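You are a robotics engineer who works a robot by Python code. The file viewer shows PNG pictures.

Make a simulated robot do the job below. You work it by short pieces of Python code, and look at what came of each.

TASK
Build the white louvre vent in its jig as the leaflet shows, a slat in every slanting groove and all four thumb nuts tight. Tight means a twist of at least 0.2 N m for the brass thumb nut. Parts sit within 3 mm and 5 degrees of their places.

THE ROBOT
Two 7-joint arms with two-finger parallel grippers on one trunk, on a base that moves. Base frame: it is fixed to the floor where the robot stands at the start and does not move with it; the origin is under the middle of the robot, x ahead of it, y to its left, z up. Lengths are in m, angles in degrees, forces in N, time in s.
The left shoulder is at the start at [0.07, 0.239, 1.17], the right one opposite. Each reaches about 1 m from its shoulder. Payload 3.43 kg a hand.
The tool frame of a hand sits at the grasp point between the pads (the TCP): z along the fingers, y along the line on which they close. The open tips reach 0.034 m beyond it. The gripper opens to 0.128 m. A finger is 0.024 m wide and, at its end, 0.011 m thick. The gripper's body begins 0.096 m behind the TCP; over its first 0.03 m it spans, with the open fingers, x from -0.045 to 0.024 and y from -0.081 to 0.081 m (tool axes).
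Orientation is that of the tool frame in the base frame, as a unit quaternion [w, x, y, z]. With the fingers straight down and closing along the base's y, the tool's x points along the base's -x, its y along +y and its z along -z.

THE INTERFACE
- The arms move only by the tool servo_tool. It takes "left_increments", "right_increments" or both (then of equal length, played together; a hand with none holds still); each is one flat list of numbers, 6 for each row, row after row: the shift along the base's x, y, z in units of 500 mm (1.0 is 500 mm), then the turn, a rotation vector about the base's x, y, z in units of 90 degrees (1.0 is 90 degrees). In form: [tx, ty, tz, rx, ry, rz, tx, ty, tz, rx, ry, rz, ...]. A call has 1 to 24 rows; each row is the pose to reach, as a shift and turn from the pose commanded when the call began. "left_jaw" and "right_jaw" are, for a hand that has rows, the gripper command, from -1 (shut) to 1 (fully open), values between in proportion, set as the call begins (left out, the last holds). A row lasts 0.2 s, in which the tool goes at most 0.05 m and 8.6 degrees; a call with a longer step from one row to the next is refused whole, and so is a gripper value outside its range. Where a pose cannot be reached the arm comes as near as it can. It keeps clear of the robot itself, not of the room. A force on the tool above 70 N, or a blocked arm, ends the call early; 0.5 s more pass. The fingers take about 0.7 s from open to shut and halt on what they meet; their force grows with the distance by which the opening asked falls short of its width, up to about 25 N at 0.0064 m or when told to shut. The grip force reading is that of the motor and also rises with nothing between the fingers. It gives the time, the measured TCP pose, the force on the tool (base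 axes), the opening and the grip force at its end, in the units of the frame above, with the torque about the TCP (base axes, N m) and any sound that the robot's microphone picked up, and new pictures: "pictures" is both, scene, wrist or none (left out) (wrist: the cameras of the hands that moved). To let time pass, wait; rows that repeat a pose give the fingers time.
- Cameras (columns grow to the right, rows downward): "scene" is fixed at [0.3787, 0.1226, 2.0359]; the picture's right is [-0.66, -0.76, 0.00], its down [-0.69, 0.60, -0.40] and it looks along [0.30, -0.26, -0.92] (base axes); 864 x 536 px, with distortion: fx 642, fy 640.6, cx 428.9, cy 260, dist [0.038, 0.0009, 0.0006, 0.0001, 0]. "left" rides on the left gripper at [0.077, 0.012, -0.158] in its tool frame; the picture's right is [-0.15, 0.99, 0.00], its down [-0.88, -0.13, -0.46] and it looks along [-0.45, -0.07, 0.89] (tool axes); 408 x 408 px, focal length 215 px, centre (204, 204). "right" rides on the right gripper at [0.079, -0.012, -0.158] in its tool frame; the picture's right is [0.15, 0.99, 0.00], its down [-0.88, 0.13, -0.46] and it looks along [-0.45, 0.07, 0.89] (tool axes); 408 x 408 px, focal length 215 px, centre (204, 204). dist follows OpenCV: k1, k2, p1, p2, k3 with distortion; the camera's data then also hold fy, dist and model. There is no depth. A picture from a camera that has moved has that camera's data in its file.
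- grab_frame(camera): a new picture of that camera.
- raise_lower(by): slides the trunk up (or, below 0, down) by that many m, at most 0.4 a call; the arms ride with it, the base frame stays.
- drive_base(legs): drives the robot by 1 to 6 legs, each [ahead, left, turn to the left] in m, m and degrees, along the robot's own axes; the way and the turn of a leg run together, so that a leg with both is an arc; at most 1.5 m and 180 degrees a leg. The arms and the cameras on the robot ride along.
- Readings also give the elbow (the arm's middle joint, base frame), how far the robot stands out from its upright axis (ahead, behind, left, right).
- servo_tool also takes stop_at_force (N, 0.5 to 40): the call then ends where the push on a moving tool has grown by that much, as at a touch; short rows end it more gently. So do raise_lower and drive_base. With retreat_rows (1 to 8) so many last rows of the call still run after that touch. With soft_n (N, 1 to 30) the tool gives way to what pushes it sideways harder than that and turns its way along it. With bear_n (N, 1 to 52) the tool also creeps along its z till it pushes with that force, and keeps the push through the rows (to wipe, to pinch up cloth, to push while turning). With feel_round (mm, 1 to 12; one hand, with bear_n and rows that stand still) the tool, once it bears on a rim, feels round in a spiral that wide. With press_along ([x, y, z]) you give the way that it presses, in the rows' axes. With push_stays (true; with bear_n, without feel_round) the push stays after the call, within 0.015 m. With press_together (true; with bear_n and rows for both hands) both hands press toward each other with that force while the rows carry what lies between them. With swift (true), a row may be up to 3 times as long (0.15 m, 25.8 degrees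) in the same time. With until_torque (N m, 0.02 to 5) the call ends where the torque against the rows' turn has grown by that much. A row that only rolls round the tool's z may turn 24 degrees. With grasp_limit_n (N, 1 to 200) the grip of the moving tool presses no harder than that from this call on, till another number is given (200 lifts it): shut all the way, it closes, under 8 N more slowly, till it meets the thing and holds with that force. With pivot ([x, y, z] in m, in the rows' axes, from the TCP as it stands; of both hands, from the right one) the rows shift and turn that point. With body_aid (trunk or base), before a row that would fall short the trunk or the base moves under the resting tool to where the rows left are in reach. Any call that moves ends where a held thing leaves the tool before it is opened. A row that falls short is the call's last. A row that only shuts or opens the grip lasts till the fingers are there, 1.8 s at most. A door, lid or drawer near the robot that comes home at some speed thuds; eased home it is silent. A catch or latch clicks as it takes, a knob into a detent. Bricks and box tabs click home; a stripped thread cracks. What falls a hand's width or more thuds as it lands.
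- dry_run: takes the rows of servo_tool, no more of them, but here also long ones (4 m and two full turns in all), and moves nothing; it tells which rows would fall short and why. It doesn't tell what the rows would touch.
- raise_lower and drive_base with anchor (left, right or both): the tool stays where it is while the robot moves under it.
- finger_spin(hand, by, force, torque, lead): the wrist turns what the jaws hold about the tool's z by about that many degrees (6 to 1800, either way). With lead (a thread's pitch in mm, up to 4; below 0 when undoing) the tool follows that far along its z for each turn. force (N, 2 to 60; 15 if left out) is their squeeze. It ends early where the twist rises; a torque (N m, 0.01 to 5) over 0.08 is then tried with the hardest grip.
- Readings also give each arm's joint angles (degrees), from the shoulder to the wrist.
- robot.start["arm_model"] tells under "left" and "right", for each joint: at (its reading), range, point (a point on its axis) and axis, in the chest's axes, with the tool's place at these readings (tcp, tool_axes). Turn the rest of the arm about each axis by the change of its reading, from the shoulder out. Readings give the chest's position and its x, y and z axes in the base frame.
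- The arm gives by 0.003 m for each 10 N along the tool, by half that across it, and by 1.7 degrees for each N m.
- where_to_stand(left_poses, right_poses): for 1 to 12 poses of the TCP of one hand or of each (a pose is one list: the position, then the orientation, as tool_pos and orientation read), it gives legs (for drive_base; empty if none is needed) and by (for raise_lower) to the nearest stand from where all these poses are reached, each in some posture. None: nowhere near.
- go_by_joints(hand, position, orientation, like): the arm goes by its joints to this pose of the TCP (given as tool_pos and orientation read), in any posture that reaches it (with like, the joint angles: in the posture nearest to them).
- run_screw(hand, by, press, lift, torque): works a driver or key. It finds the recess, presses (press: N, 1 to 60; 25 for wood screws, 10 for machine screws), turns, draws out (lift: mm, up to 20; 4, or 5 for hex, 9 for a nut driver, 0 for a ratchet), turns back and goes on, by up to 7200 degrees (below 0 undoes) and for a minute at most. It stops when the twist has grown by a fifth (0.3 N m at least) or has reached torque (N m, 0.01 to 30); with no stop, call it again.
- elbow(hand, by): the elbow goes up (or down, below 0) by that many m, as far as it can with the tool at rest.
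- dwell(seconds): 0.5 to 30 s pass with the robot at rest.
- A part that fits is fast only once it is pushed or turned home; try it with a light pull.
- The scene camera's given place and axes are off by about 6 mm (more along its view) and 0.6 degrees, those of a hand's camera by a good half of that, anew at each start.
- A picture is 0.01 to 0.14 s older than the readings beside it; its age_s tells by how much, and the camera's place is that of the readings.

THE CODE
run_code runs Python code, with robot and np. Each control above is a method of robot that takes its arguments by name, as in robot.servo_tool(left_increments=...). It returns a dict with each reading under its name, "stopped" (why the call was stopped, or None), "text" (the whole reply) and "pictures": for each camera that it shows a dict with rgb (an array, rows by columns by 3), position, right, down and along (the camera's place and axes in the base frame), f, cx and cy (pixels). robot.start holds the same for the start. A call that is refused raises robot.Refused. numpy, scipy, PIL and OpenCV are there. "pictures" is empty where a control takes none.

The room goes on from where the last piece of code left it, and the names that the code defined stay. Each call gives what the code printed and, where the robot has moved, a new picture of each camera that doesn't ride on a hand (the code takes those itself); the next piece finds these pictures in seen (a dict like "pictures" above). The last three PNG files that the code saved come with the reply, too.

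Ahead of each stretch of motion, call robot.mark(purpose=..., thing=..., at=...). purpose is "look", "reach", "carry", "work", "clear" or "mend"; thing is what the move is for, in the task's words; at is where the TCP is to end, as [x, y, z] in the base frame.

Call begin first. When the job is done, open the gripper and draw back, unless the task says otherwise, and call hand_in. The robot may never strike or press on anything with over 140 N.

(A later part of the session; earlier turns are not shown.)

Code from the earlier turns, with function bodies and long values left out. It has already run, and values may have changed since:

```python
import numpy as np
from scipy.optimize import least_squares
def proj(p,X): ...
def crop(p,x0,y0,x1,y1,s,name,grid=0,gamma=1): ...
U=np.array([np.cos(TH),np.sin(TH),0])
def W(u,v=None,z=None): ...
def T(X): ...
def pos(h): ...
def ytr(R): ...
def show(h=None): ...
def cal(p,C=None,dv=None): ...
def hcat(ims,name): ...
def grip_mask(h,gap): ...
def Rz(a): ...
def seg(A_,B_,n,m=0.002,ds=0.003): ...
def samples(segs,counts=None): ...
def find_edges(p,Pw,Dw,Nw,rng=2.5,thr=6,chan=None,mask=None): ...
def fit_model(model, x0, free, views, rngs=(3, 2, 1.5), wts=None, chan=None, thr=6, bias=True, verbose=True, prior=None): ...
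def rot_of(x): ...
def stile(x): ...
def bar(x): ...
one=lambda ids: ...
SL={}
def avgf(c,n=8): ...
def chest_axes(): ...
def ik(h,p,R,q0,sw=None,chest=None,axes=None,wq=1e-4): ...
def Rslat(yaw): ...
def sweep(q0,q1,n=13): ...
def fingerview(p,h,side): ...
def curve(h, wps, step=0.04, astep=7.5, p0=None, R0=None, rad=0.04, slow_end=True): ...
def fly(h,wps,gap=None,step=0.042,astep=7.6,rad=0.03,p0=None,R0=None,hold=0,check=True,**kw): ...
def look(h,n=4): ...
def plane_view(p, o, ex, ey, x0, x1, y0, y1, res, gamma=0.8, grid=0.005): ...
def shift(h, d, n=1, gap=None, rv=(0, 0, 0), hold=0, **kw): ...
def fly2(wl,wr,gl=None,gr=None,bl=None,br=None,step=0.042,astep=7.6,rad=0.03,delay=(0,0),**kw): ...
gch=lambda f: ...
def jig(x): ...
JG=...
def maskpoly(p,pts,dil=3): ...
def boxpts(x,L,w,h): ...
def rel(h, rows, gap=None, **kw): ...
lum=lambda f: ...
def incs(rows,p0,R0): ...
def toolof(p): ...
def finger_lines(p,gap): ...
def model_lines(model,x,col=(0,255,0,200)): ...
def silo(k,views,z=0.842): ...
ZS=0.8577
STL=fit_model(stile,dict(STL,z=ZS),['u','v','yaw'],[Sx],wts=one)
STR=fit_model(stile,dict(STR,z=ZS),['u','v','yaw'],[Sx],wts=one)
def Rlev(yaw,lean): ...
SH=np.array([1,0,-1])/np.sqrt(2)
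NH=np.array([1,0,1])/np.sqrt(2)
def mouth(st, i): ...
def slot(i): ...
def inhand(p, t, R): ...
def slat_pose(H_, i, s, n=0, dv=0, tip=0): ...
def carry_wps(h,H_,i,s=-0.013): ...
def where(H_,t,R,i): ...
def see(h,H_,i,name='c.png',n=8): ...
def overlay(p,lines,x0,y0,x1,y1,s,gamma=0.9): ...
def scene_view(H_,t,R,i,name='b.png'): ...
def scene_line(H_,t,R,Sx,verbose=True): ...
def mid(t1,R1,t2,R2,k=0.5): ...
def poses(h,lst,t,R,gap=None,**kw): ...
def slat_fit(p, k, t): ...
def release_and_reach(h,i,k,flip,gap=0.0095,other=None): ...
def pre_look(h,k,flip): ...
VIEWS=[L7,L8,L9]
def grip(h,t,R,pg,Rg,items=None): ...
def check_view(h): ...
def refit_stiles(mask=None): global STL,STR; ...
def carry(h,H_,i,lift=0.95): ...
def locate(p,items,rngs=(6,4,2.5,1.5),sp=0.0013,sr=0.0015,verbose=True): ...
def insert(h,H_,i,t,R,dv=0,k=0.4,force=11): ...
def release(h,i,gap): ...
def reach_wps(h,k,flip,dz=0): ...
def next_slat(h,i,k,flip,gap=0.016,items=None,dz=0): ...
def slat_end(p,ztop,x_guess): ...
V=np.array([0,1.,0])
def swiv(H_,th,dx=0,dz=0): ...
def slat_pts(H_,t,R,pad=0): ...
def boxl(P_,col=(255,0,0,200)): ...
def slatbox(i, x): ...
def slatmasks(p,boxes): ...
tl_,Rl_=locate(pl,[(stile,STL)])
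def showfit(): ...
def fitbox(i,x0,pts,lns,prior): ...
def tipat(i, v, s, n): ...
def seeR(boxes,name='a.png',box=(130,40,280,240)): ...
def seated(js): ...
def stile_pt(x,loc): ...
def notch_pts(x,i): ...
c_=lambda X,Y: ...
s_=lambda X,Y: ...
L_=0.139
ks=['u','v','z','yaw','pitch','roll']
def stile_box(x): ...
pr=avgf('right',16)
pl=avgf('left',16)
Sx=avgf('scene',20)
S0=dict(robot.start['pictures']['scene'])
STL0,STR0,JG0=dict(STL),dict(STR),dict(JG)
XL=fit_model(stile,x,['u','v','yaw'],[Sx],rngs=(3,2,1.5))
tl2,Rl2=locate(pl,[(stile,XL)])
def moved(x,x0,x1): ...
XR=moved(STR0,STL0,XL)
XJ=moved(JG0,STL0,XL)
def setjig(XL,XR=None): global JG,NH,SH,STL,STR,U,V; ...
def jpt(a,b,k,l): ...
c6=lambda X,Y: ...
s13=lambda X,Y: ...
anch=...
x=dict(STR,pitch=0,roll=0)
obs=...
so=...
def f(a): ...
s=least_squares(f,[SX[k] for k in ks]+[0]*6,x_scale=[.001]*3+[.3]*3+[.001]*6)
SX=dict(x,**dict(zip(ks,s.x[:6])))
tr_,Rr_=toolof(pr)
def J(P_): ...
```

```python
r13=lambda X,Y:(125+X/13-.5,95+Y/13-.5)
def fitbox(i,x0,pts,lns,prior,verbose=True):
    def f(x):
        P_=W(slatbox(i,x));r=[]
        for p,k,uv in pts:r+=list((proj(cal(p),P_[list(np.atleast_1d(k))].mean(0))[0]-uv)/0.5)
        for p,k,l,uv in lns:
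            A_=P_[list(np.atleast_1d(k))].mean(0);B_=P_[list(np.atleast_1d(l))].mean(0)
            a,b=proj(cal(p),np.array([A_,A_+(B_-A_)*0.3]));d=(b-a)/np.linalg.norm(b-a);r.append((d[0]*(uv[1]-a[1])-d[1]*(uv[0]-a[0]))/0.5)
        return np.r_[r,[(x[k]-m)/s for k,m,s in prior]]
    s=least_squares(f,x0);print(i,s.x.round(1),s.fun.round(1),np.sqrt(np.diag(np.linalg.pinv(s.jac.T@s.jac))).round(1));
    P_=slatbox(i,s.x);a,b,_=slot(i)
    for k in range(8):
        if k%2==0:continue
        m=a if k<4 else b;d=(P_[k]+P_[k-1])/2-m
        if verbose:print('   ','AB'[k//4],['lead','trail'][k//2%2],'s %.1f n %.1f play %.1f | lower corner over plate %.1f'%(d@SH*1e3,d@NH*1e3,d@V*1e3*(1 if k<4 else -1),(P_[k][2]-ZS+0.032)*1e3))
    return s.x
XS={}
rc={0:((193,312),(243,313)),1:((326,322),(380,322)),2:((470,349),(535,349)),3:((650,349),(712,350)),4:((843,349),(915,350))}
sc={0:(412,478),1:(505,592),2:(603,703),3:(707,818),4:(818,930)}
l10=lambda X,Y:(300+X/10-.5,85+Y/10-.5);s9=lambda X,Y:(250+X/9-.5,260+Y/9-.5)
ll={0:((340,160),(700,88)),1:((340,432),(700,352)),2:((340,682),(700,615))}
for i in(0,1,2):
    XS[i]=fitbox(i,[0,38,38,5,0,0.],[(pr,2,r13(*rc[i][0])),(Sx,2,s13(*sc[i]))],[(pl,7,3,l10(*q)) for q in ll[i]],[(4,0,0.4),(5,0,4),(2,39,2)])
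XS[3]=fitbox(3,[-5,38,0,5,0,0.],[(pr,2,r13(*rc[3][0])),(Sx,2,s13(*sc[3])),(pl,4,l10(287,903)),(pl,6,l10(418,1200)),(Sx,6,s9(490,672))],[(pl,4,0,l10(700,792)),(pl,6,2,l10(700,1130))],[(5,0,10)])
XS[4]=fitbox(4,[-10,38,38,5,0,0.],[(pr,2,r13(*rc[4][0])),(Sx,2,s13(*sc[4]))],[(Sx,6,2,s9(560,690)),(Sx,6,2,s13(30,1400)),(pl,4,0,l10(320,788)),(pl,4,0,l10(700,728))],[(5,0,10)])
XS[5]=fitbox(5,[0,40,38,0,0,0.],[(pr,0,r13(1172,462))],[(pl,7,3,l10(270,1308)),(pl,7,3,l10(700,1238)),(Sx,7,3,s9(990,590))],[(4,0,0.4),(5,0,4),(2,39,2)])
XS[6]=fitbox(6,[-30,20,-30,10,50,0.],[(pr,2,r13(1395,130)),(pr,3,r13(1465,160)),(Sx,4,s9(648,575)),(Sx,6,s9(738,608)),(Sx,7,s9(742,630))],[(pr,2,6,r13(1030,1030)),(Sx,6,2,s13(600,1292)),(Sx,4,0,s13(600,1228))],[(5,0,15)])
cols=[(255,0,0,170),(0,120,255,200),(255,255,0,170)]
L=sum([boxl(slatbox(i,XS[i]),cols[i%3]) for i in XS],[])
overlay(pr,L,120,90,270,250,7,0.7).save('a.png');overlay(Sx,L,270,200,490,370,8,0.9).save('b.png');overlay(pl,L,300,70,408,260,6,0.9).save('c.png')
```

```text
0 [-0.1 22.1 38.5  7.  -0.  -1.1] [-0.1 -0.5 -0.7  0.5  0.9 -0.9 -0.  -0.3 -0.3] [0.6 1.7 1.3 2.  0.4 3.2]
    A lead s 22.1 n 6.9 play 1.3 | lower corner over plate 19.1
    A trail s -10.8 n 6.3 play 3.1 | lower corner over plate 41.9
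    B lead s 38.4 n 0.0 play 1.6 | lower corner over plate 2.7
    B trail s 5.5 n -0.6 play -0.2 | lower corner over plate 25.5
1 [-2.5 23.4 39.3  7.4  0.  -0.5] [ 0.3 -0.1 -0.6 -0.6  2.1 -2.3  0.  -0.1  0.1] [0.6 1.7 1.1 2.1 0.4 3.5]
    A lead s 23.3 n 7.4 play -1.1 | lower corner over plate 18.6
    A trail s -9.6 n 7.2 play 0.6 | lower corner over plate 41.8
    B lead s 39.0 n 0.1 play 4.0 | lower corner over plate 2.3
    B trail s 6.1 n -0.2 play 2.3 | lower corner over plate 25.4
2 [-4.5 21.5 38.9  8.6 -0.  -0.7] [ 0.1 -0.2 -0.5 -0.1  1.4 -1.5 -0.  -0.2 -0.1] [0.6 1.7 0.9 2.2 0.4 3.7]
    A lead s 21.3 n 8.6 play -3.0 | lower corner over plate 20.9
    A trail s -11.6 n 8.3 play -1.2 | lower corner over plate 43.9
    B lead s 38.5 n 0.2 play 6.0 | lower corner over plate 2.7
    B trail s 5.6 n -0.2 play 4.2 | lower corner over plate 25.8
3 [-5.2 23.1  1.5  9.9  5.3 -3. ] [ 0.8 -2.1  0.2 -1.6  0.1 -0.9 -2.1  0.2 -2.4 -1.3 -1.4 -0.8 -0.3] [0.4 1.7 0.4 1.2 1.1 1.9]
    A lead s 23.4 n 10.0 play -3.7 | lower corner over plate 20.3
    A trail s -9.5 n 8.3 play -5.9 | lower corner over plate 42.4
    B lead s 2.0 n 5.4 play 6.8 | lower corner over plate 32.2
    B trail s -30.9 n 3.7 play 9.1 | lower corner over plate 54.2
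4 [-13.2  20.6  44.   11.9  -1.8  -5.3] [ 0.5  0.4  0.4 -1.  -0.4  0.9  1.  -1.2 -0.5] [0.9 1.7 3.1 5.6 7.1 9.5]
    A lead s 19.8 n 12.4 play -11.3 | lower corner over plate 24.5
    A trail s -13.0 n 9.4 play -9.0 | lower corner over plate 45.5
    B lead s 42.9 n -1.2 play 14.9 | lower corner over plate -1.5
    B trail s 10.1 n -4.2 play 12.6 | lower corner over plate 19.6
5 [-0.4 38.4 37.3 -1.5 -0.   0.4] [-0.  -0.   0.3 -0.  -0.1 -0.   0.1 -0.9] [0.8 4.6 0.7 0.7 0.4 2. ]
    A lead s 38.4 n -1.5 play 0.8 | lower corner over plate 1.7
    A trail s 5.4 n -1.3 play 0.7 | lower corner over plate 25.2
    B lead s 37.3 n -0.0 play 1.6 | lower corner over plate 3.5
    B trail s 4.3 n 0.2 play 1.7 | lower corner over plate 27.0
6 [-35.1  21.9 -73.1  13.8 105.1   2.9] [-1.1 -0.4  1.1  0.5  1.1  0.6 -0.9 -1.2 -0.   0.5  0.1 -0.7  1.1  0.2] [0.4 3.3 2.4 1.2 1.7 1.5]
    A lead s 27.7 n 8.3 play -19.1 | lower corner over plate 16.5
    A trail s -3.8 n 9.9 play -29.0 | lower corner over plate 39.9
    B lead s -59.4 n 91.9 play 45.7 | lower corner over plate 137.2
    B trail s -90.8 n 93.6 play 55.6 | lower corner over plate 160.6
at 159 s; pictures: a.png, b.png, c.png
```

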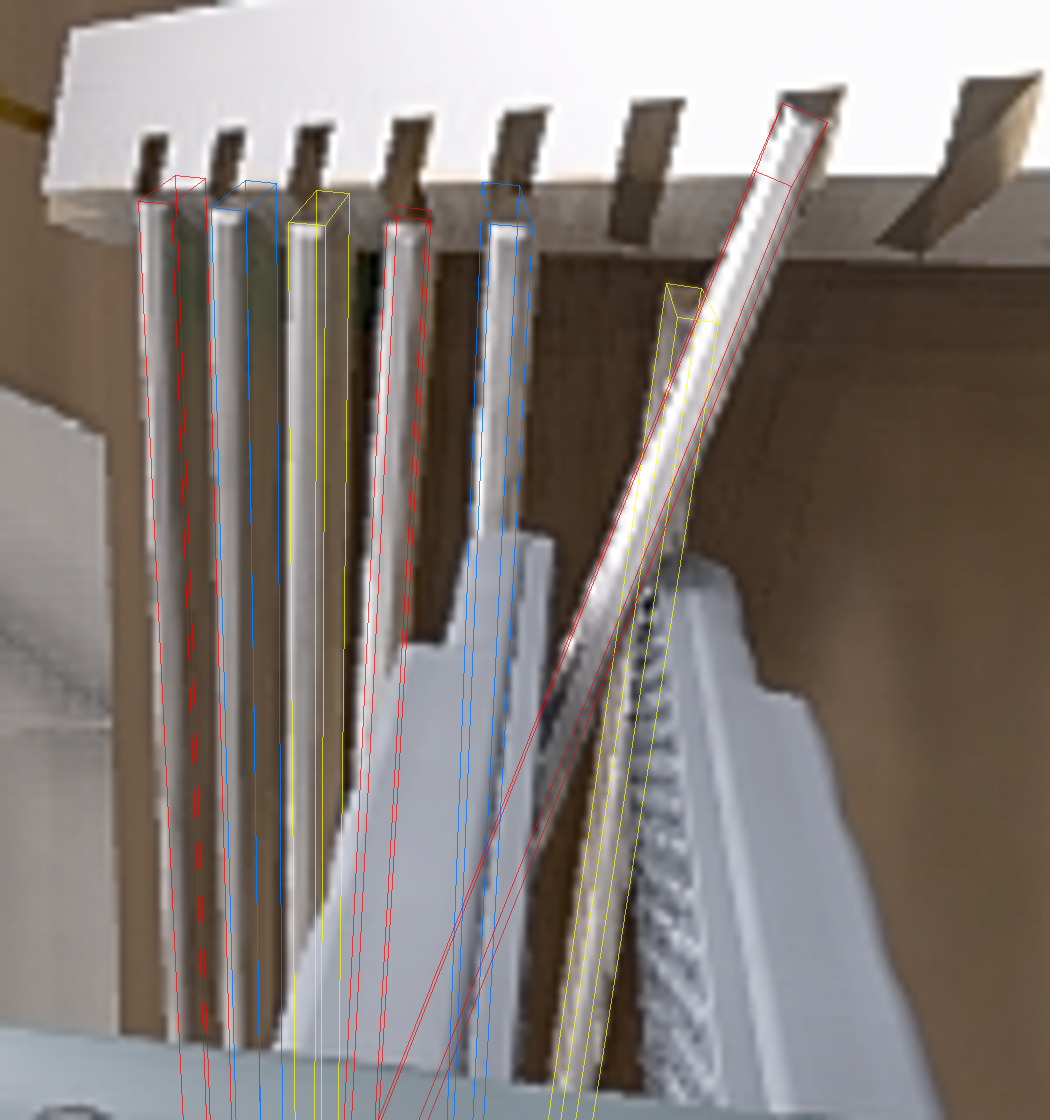

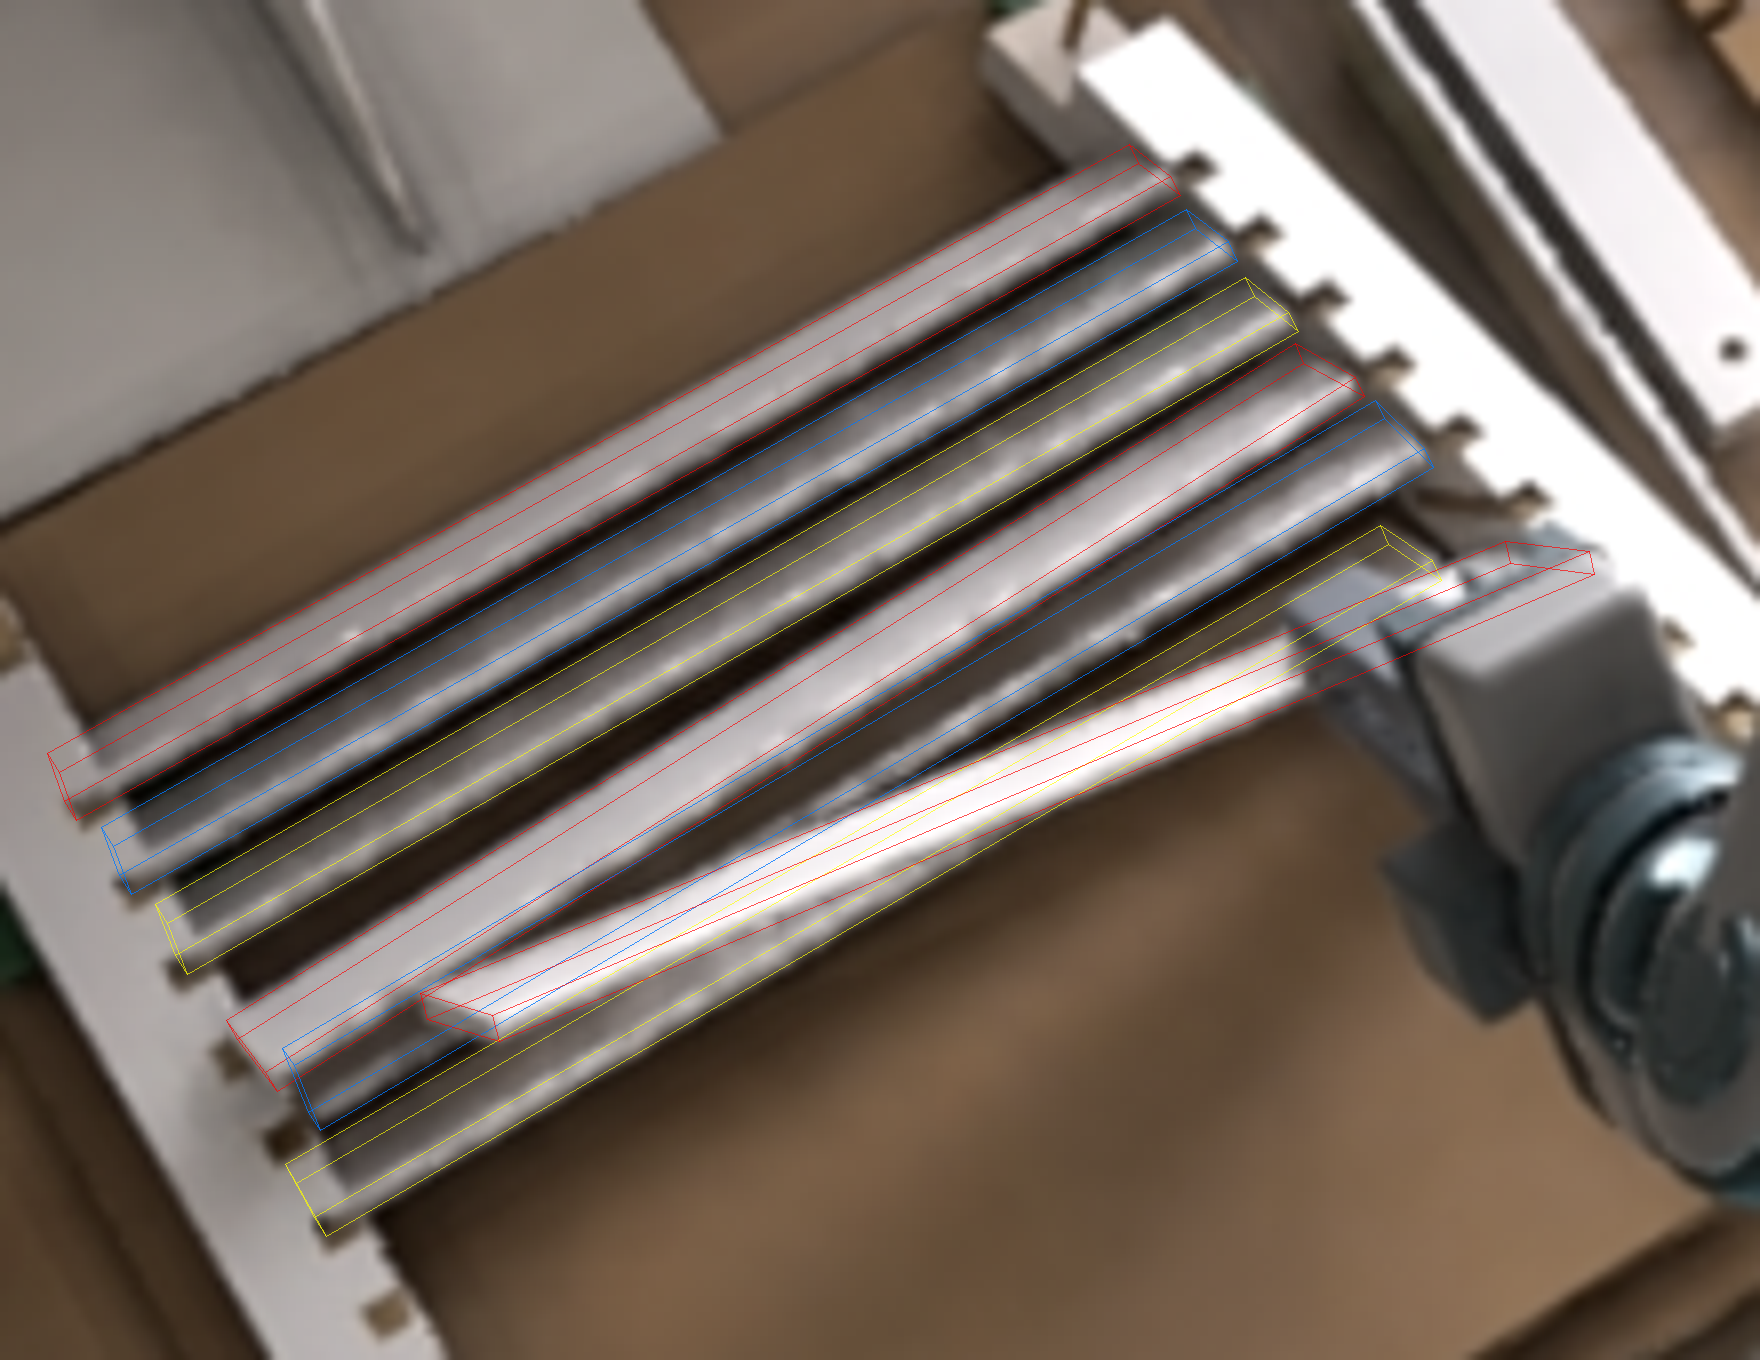

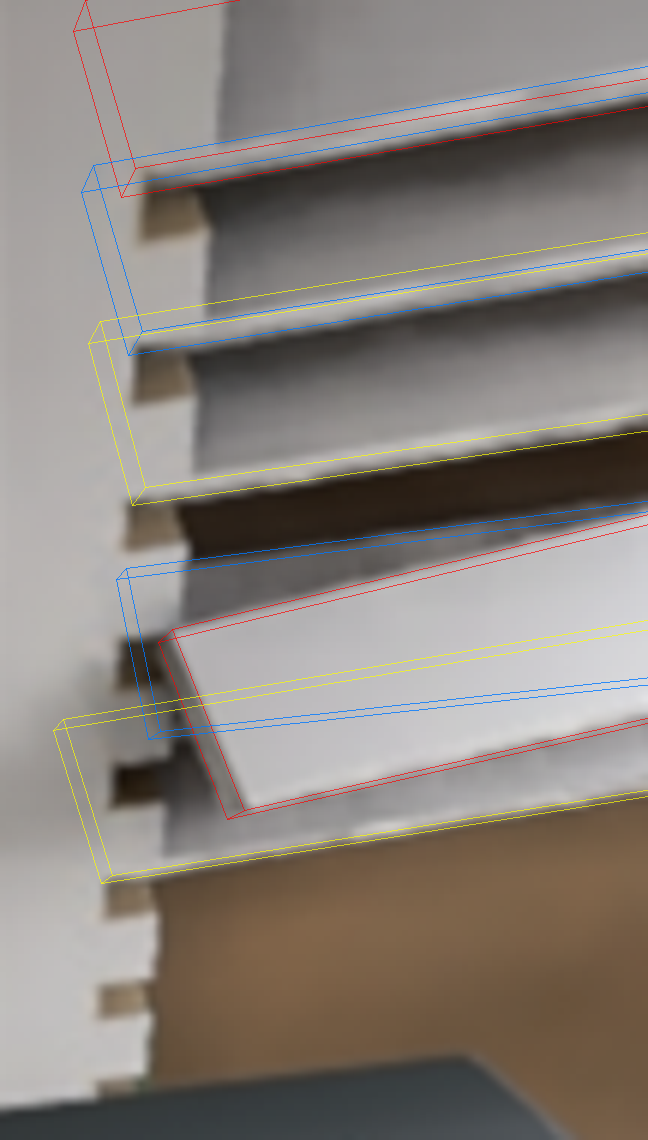

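```python
P7=slatbox(6,XS[6]);Pt=(W(P7)-tr_)@Rr_
print((Pt*1000).round(1))
A_=(Pt[2]+Pt[3])/2;B_=(Pt[6]+Pt[7])/2
for xx in(0.012,0,-0.012):
    f=(xx-A_[0])/(B_[0]-A_[0]);print('trailing edge at x',xx,((A_+f*(B_-A_))*1000).round(1))
print('tool axes in (s,v,n)',[(T(Rr_[:,k])@np.array([SH,V,NH]).T).round(3) for k in range(3)])
d=T(tr_)-slot(6)[0];print('TCP s,v,n',d@SH,d@V,d@NH)
print(J(T(tr_)), SL)
```

```text
[[  57.8   15.    73. ]
 [  56.5   20.8   72.4]
 [  68.    13.6   41.7]
 [  66.7   19.4   41. ]
 [-233.2  -59.9  -17.9]
 [-234.5  -54.1  -18.6]
 [-223.1  -61.3  -49.3]
 [-224.4  -55.5  -50. ]]
trailing edge at x 0.012 [12.   2.3 24. ]
trailing edge at x 0 [ 0.  -0.8 20.3]
trailing edge at x -0.012 [-12.   -3.9  16.5]
tool axes in (s,v,n) [array([-0.01 , -1.   , -0.025]), array([-0.016,  0.026, -1.   ]), array([ 1.   , -0.009, -0.016])]
TCP s,v,n -0.044192186528412405 0.03827158598700047 0.02878405089032463
[-63.   44.3  83.6] {'A': {'u': np.float64(0.7880779954895537), 'v': np.float64(0.27950212665809415), 'yaw': np.float64(0.43550136722781446), 'z': 0.841, 'L': np.float64(0.31538416739202707), 'w': np.float64(0.006948678210660698)}, 'B': {'u': np.float64(0.7482421599330629), 'v': np.float64(0.2991543382793882), 'yaw': np.float64(-0.7505554718832409), 'z': 0.841, 'L': np.float64(0.31455758886677415), 'w': np.float64(0.007122500826756174)}, 'C': {'u': np.float64(0.7826543173528859), 'v': np.float64(0.3792509082286879), 'yaw': np.float64(0.34476389003150304), 'z': 0.841, 'L': np.float64(0.3147680985732408), 'w': np.float64(0.006286933503952183)}, 'D': {'u': np.float64(0.7709197003928365), 'v': np.float64(0.4066239914917237), 'yaw': np.float64(-0.11543450003024718), 'z': 0.841, 'L': np.float64(0.3153101413106981), 'w': np.float64(0.006224535957937879)}, 'H': {'u': np.float64(0.9492655258639922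), 'v': np.float64(-0.48095966713422944), 'yaw': np.float64(-0.10354342471357383), 'z': 0.841, 'L': np.float64(0.3149781374026122), 'w': np.float64(0.006145529317336113)}, 'I': {'u': np.float64(0.8276411410569561), 'v': np.float64(-0.5963221093733906), 'yaw': np.float64(-0.45124254015636783), 'z': 0.841, 'L': np.float64(0.31499938587683235), 'w': np.float64(0.006348782825290612)}, 'E': {'u': np.float64(0.7530011387154432), 'v': np.float64(-0.17583850491140013), 'yaw': np.float64(-0.15962158682031677), 'z': 0.841, 'L': np.float64(0.3131948889294161), 'w': np.float64(0.005386933801424103)}, 'F': {'u': np.float64(0.9001470902863448), 'v': np.float64(-0.2443796755282775), 'yaw': np.float64(-0.16363108493316858), 'z': 0.841, 'L': np.float64(0.31510596594272783), 'w': np.float64(0.006139770531323492)}, 'G': {'u': np.float64(0.8733165637303207), 'v': np.float64(-0.32196106975391114), 'yaw': np.float64(-12.465123983576383), 'z': 0.841, 'L': np.float64(0.31388415817624327), 'w': np.float64(0.006161819323077088)}, 'J': {'u': np.float64(0.5769099534228761), 'v': np.float64(-0.4230373094550984), 'yaw': np.float64(-88.34987317083703), 'z': 0.841, 'L': np.float64(0.31531213514244294), 'w': np.float64(0.005957230172585807)}}
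at 159 s; pictures: none, as the robot has not moved
```

```python
robot.mark(purpose='mend',thing='slat 7, wedged in the lifted stile',at=list(W(T(pos('right'))-0.018*NH)))
rows=[(-0.018*NH*k+0.0015*V*k-0.001*SH*k,(0,0,0)) for k in (0.08,0.18,0.3,0.42,0.54,0.66,0.78,0.88,0.95,1,1,1)]
rel('right',rows,gap=0,grasp_limit_n=10);show('right')
def look3(rbox=(100,30,408,260),n=10):
    global pr,pl,Sx
    pr=avgf('right',n); pl=avgf('left',n); Sx=avgf('scene',n+2)
    crop(Sx,240,175,540,445,5,'a.png',20,1.0);overlay(pr,[],*rbox,1800/(rbox[2]-rbox[0]),0.8).save('b.png');overlay(pl,[],250,0,408,280,4,1.0).save('c.png')
look3()
```

```text
right uvz [ 0.6996 -0.0675  0.8957] yaw,tilt,roll [90.12 44.53  0.17] F [-3.7  2.  -1.3] M [ 0.17  0.24 -0.14] gap 0.0058 g 8.6 
   q [98.9, 8.0, -119.9, 140.3, 42.1, -98.3, 48.7] elbow [ 0.718 -0.309  1.213]
t 161.9 stopped None chest [ 0.225 -0.037  1.165]
at 162 s; pictures: scene, a.png, b.png, c.png
```

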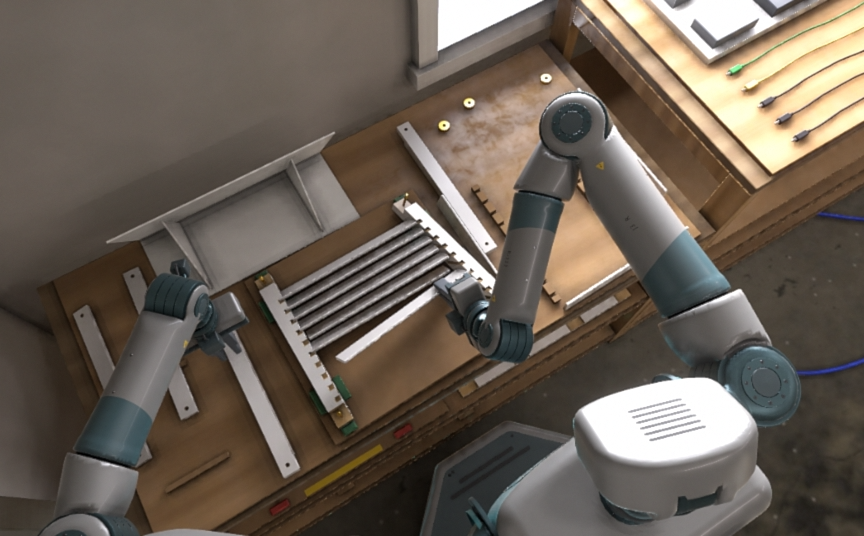

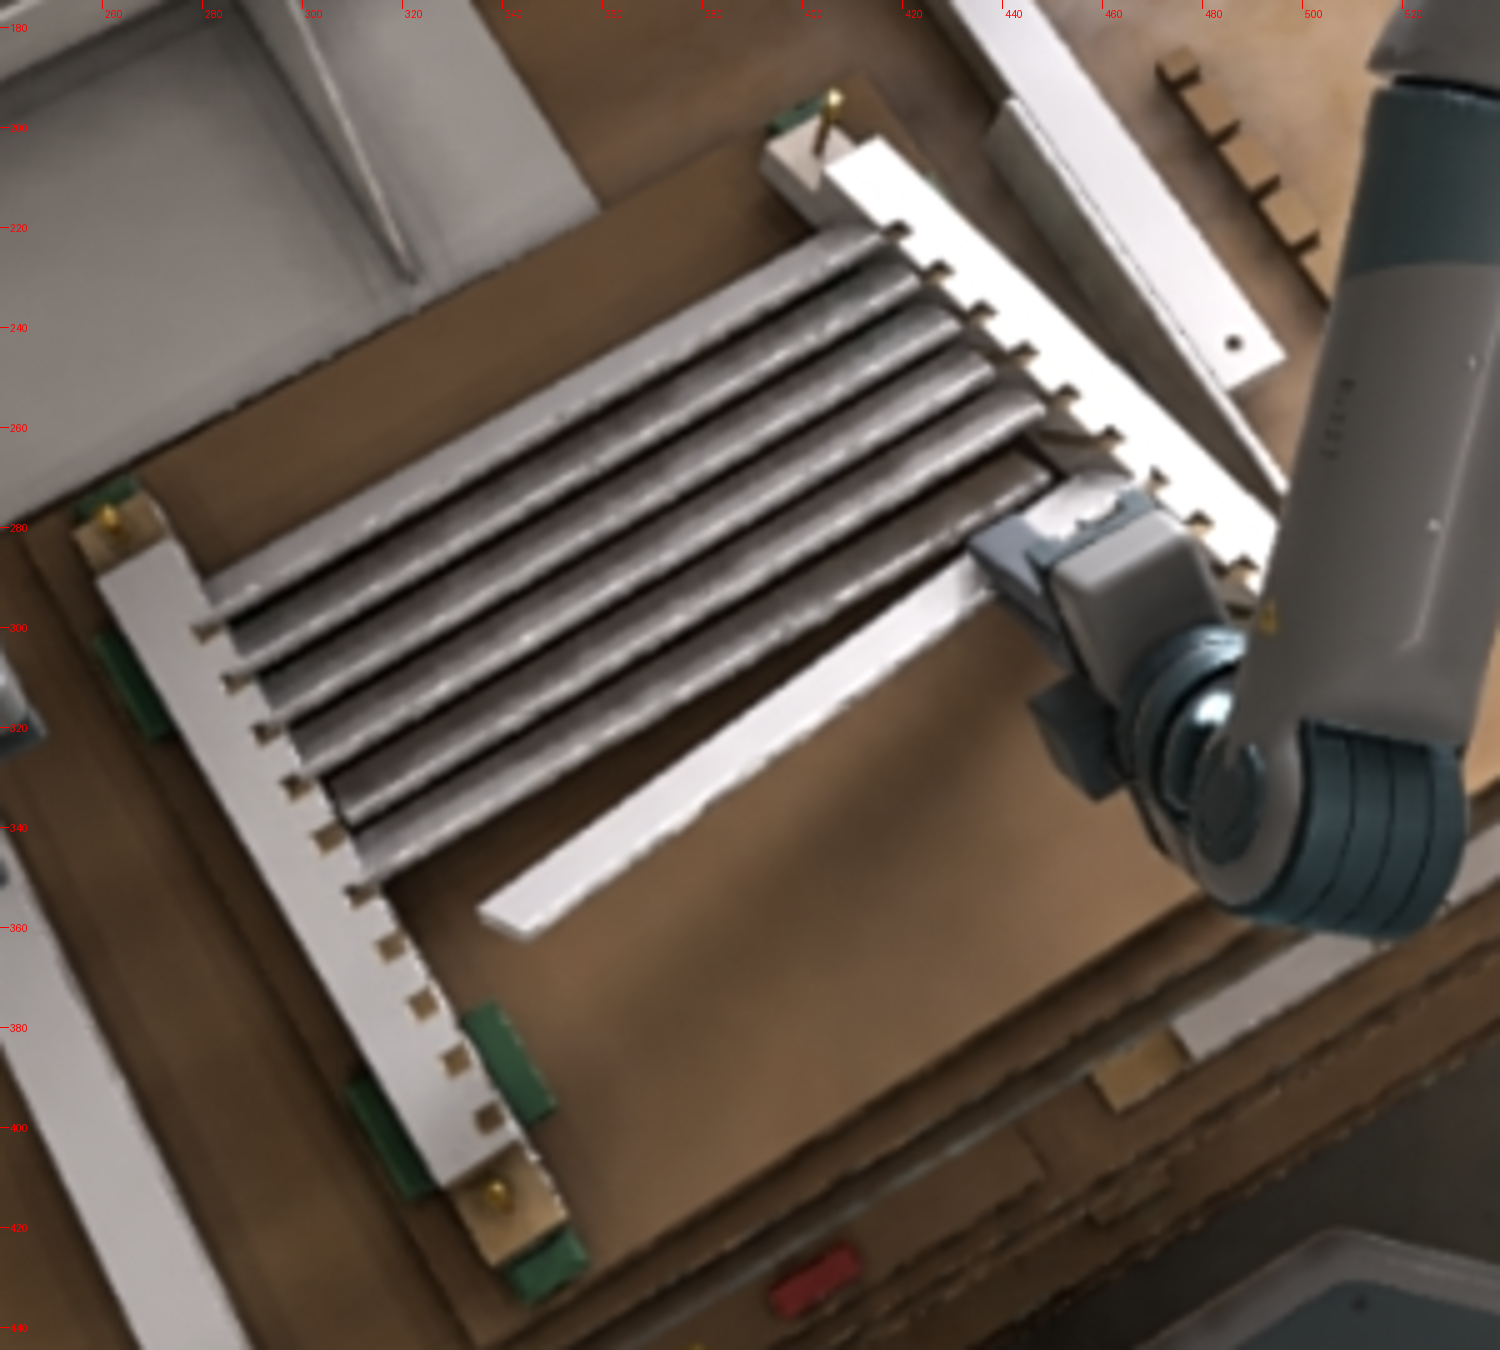

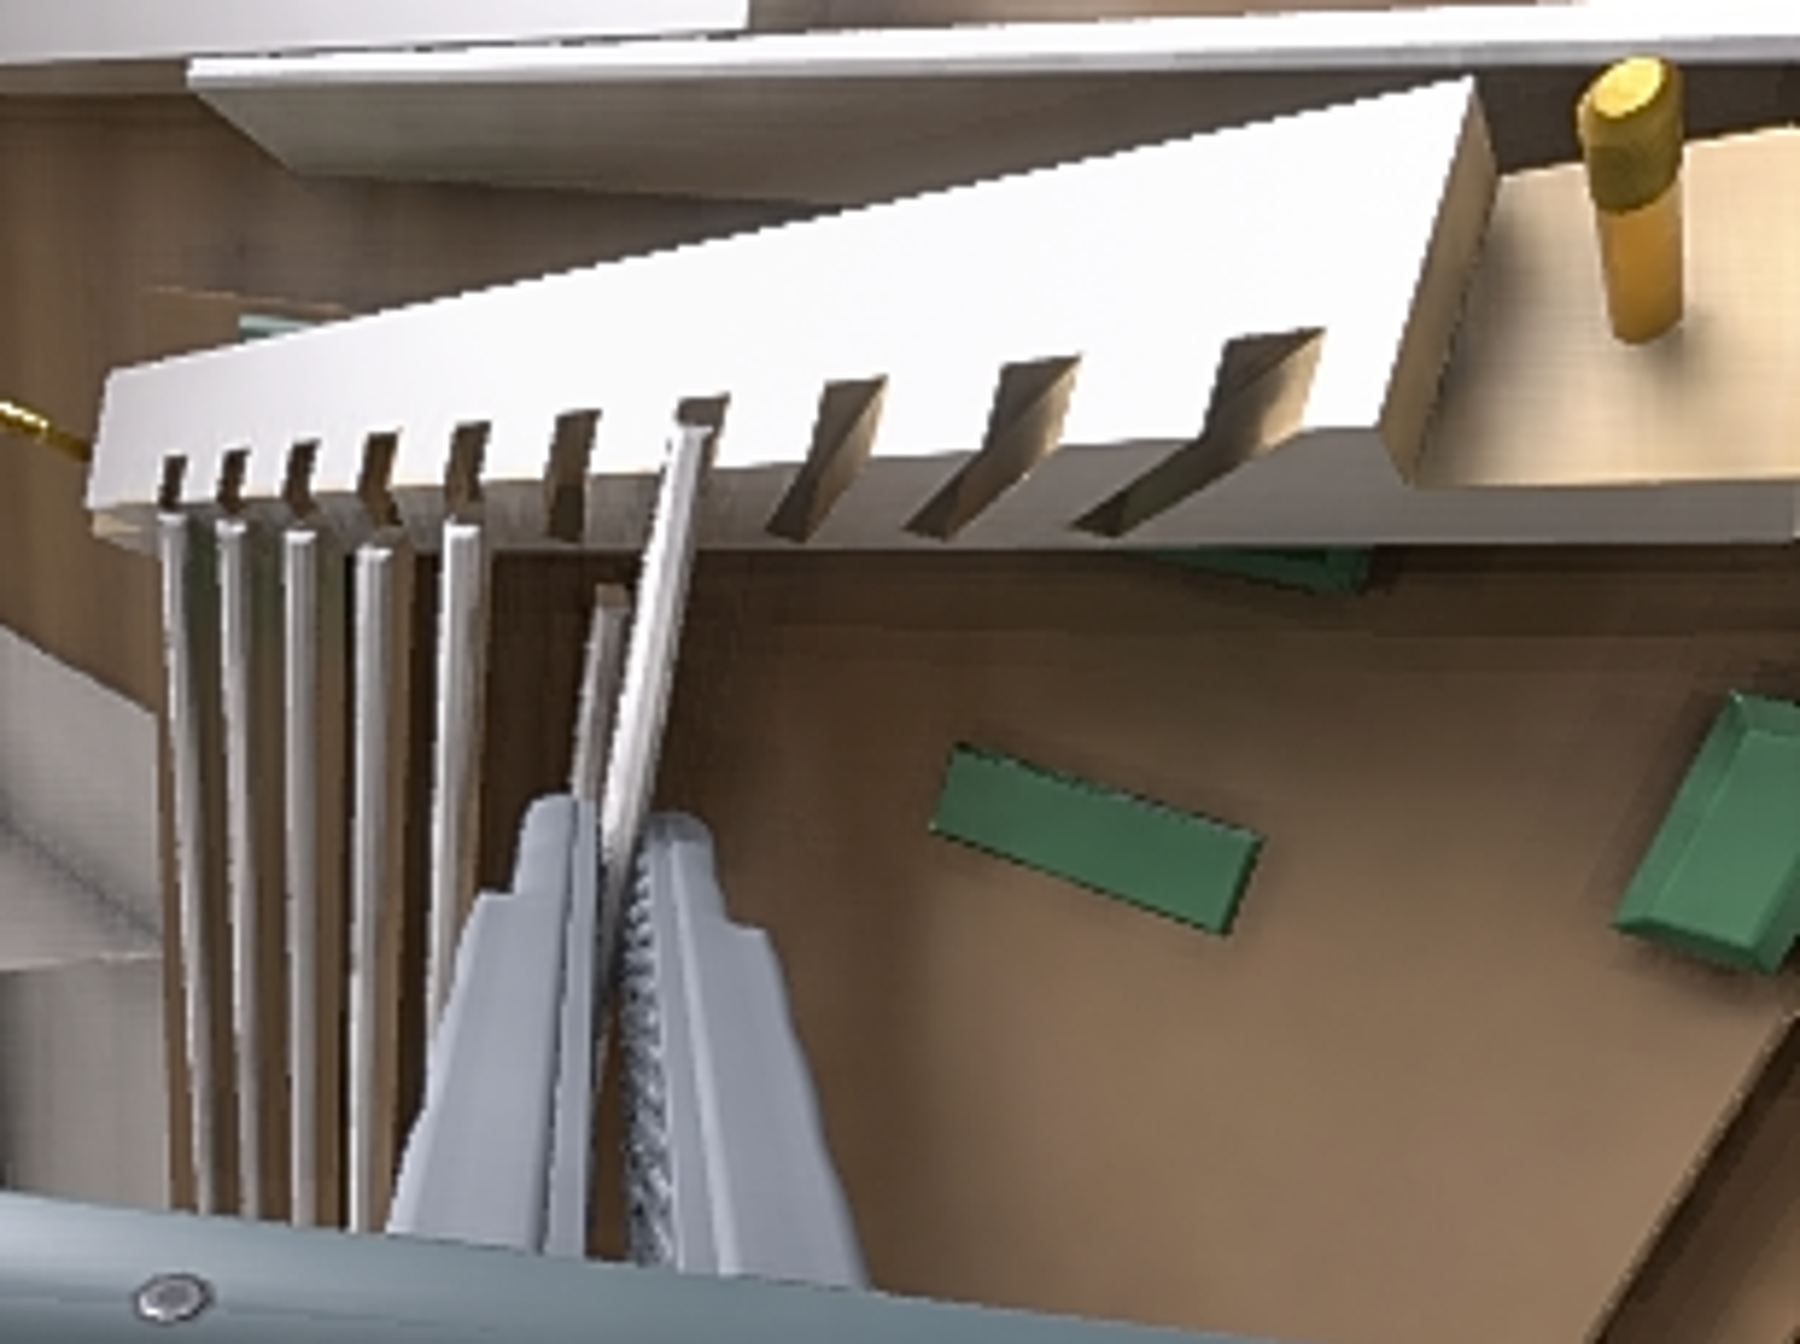

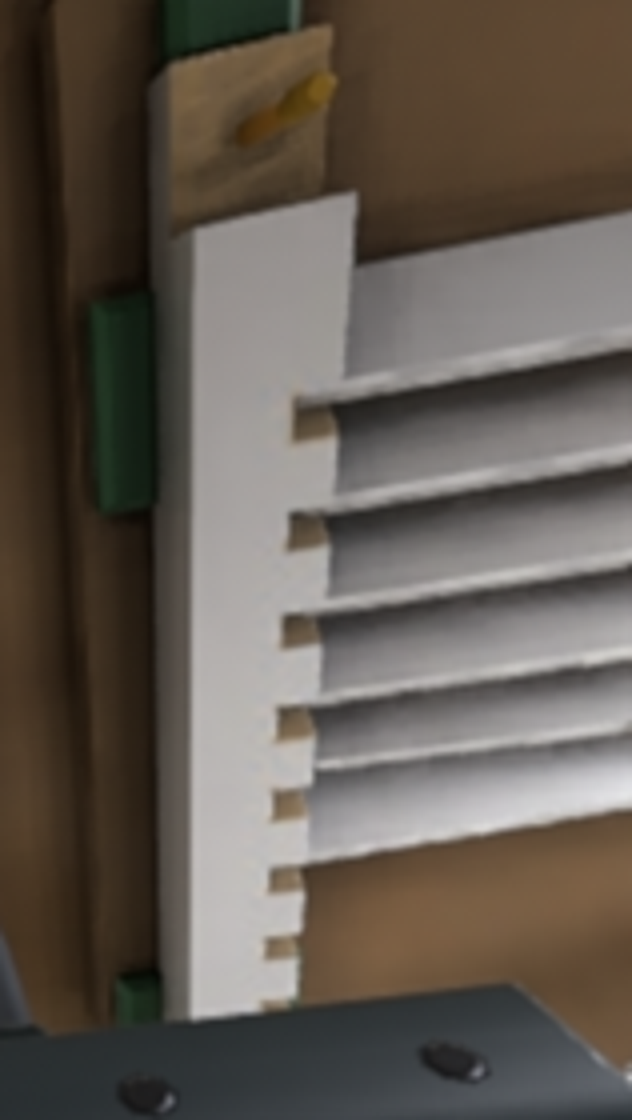

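```python
rows=[(-0.005*NH*k+0.006*V*k,(0,0,0)) for k in (0.15,0.35,0.55,0.75,0.9,1,1,1)]
rel('right',rows,grasp_limit_n=20);show('right');look3()
```

```text
right uvz [ 0.6973 -0.061   0.8934] yaw,tilt,roll [89.42 44.68 -0.9 ] F [-1.4 -0.6 -0.4] M [-0.1   0.09 -0.13] gap 0.0049 g 25.6 
   q [98.3, 6.6, -119.6, 139.5, 42.7, -99.3, 49.1] elbow [ 0.718 -0.3    1.211]
t 163.6 stopped None chest [ 0.226 -0.037  1.165]
at 164 s; pictures: scene, a.png, b.png, c.png
```

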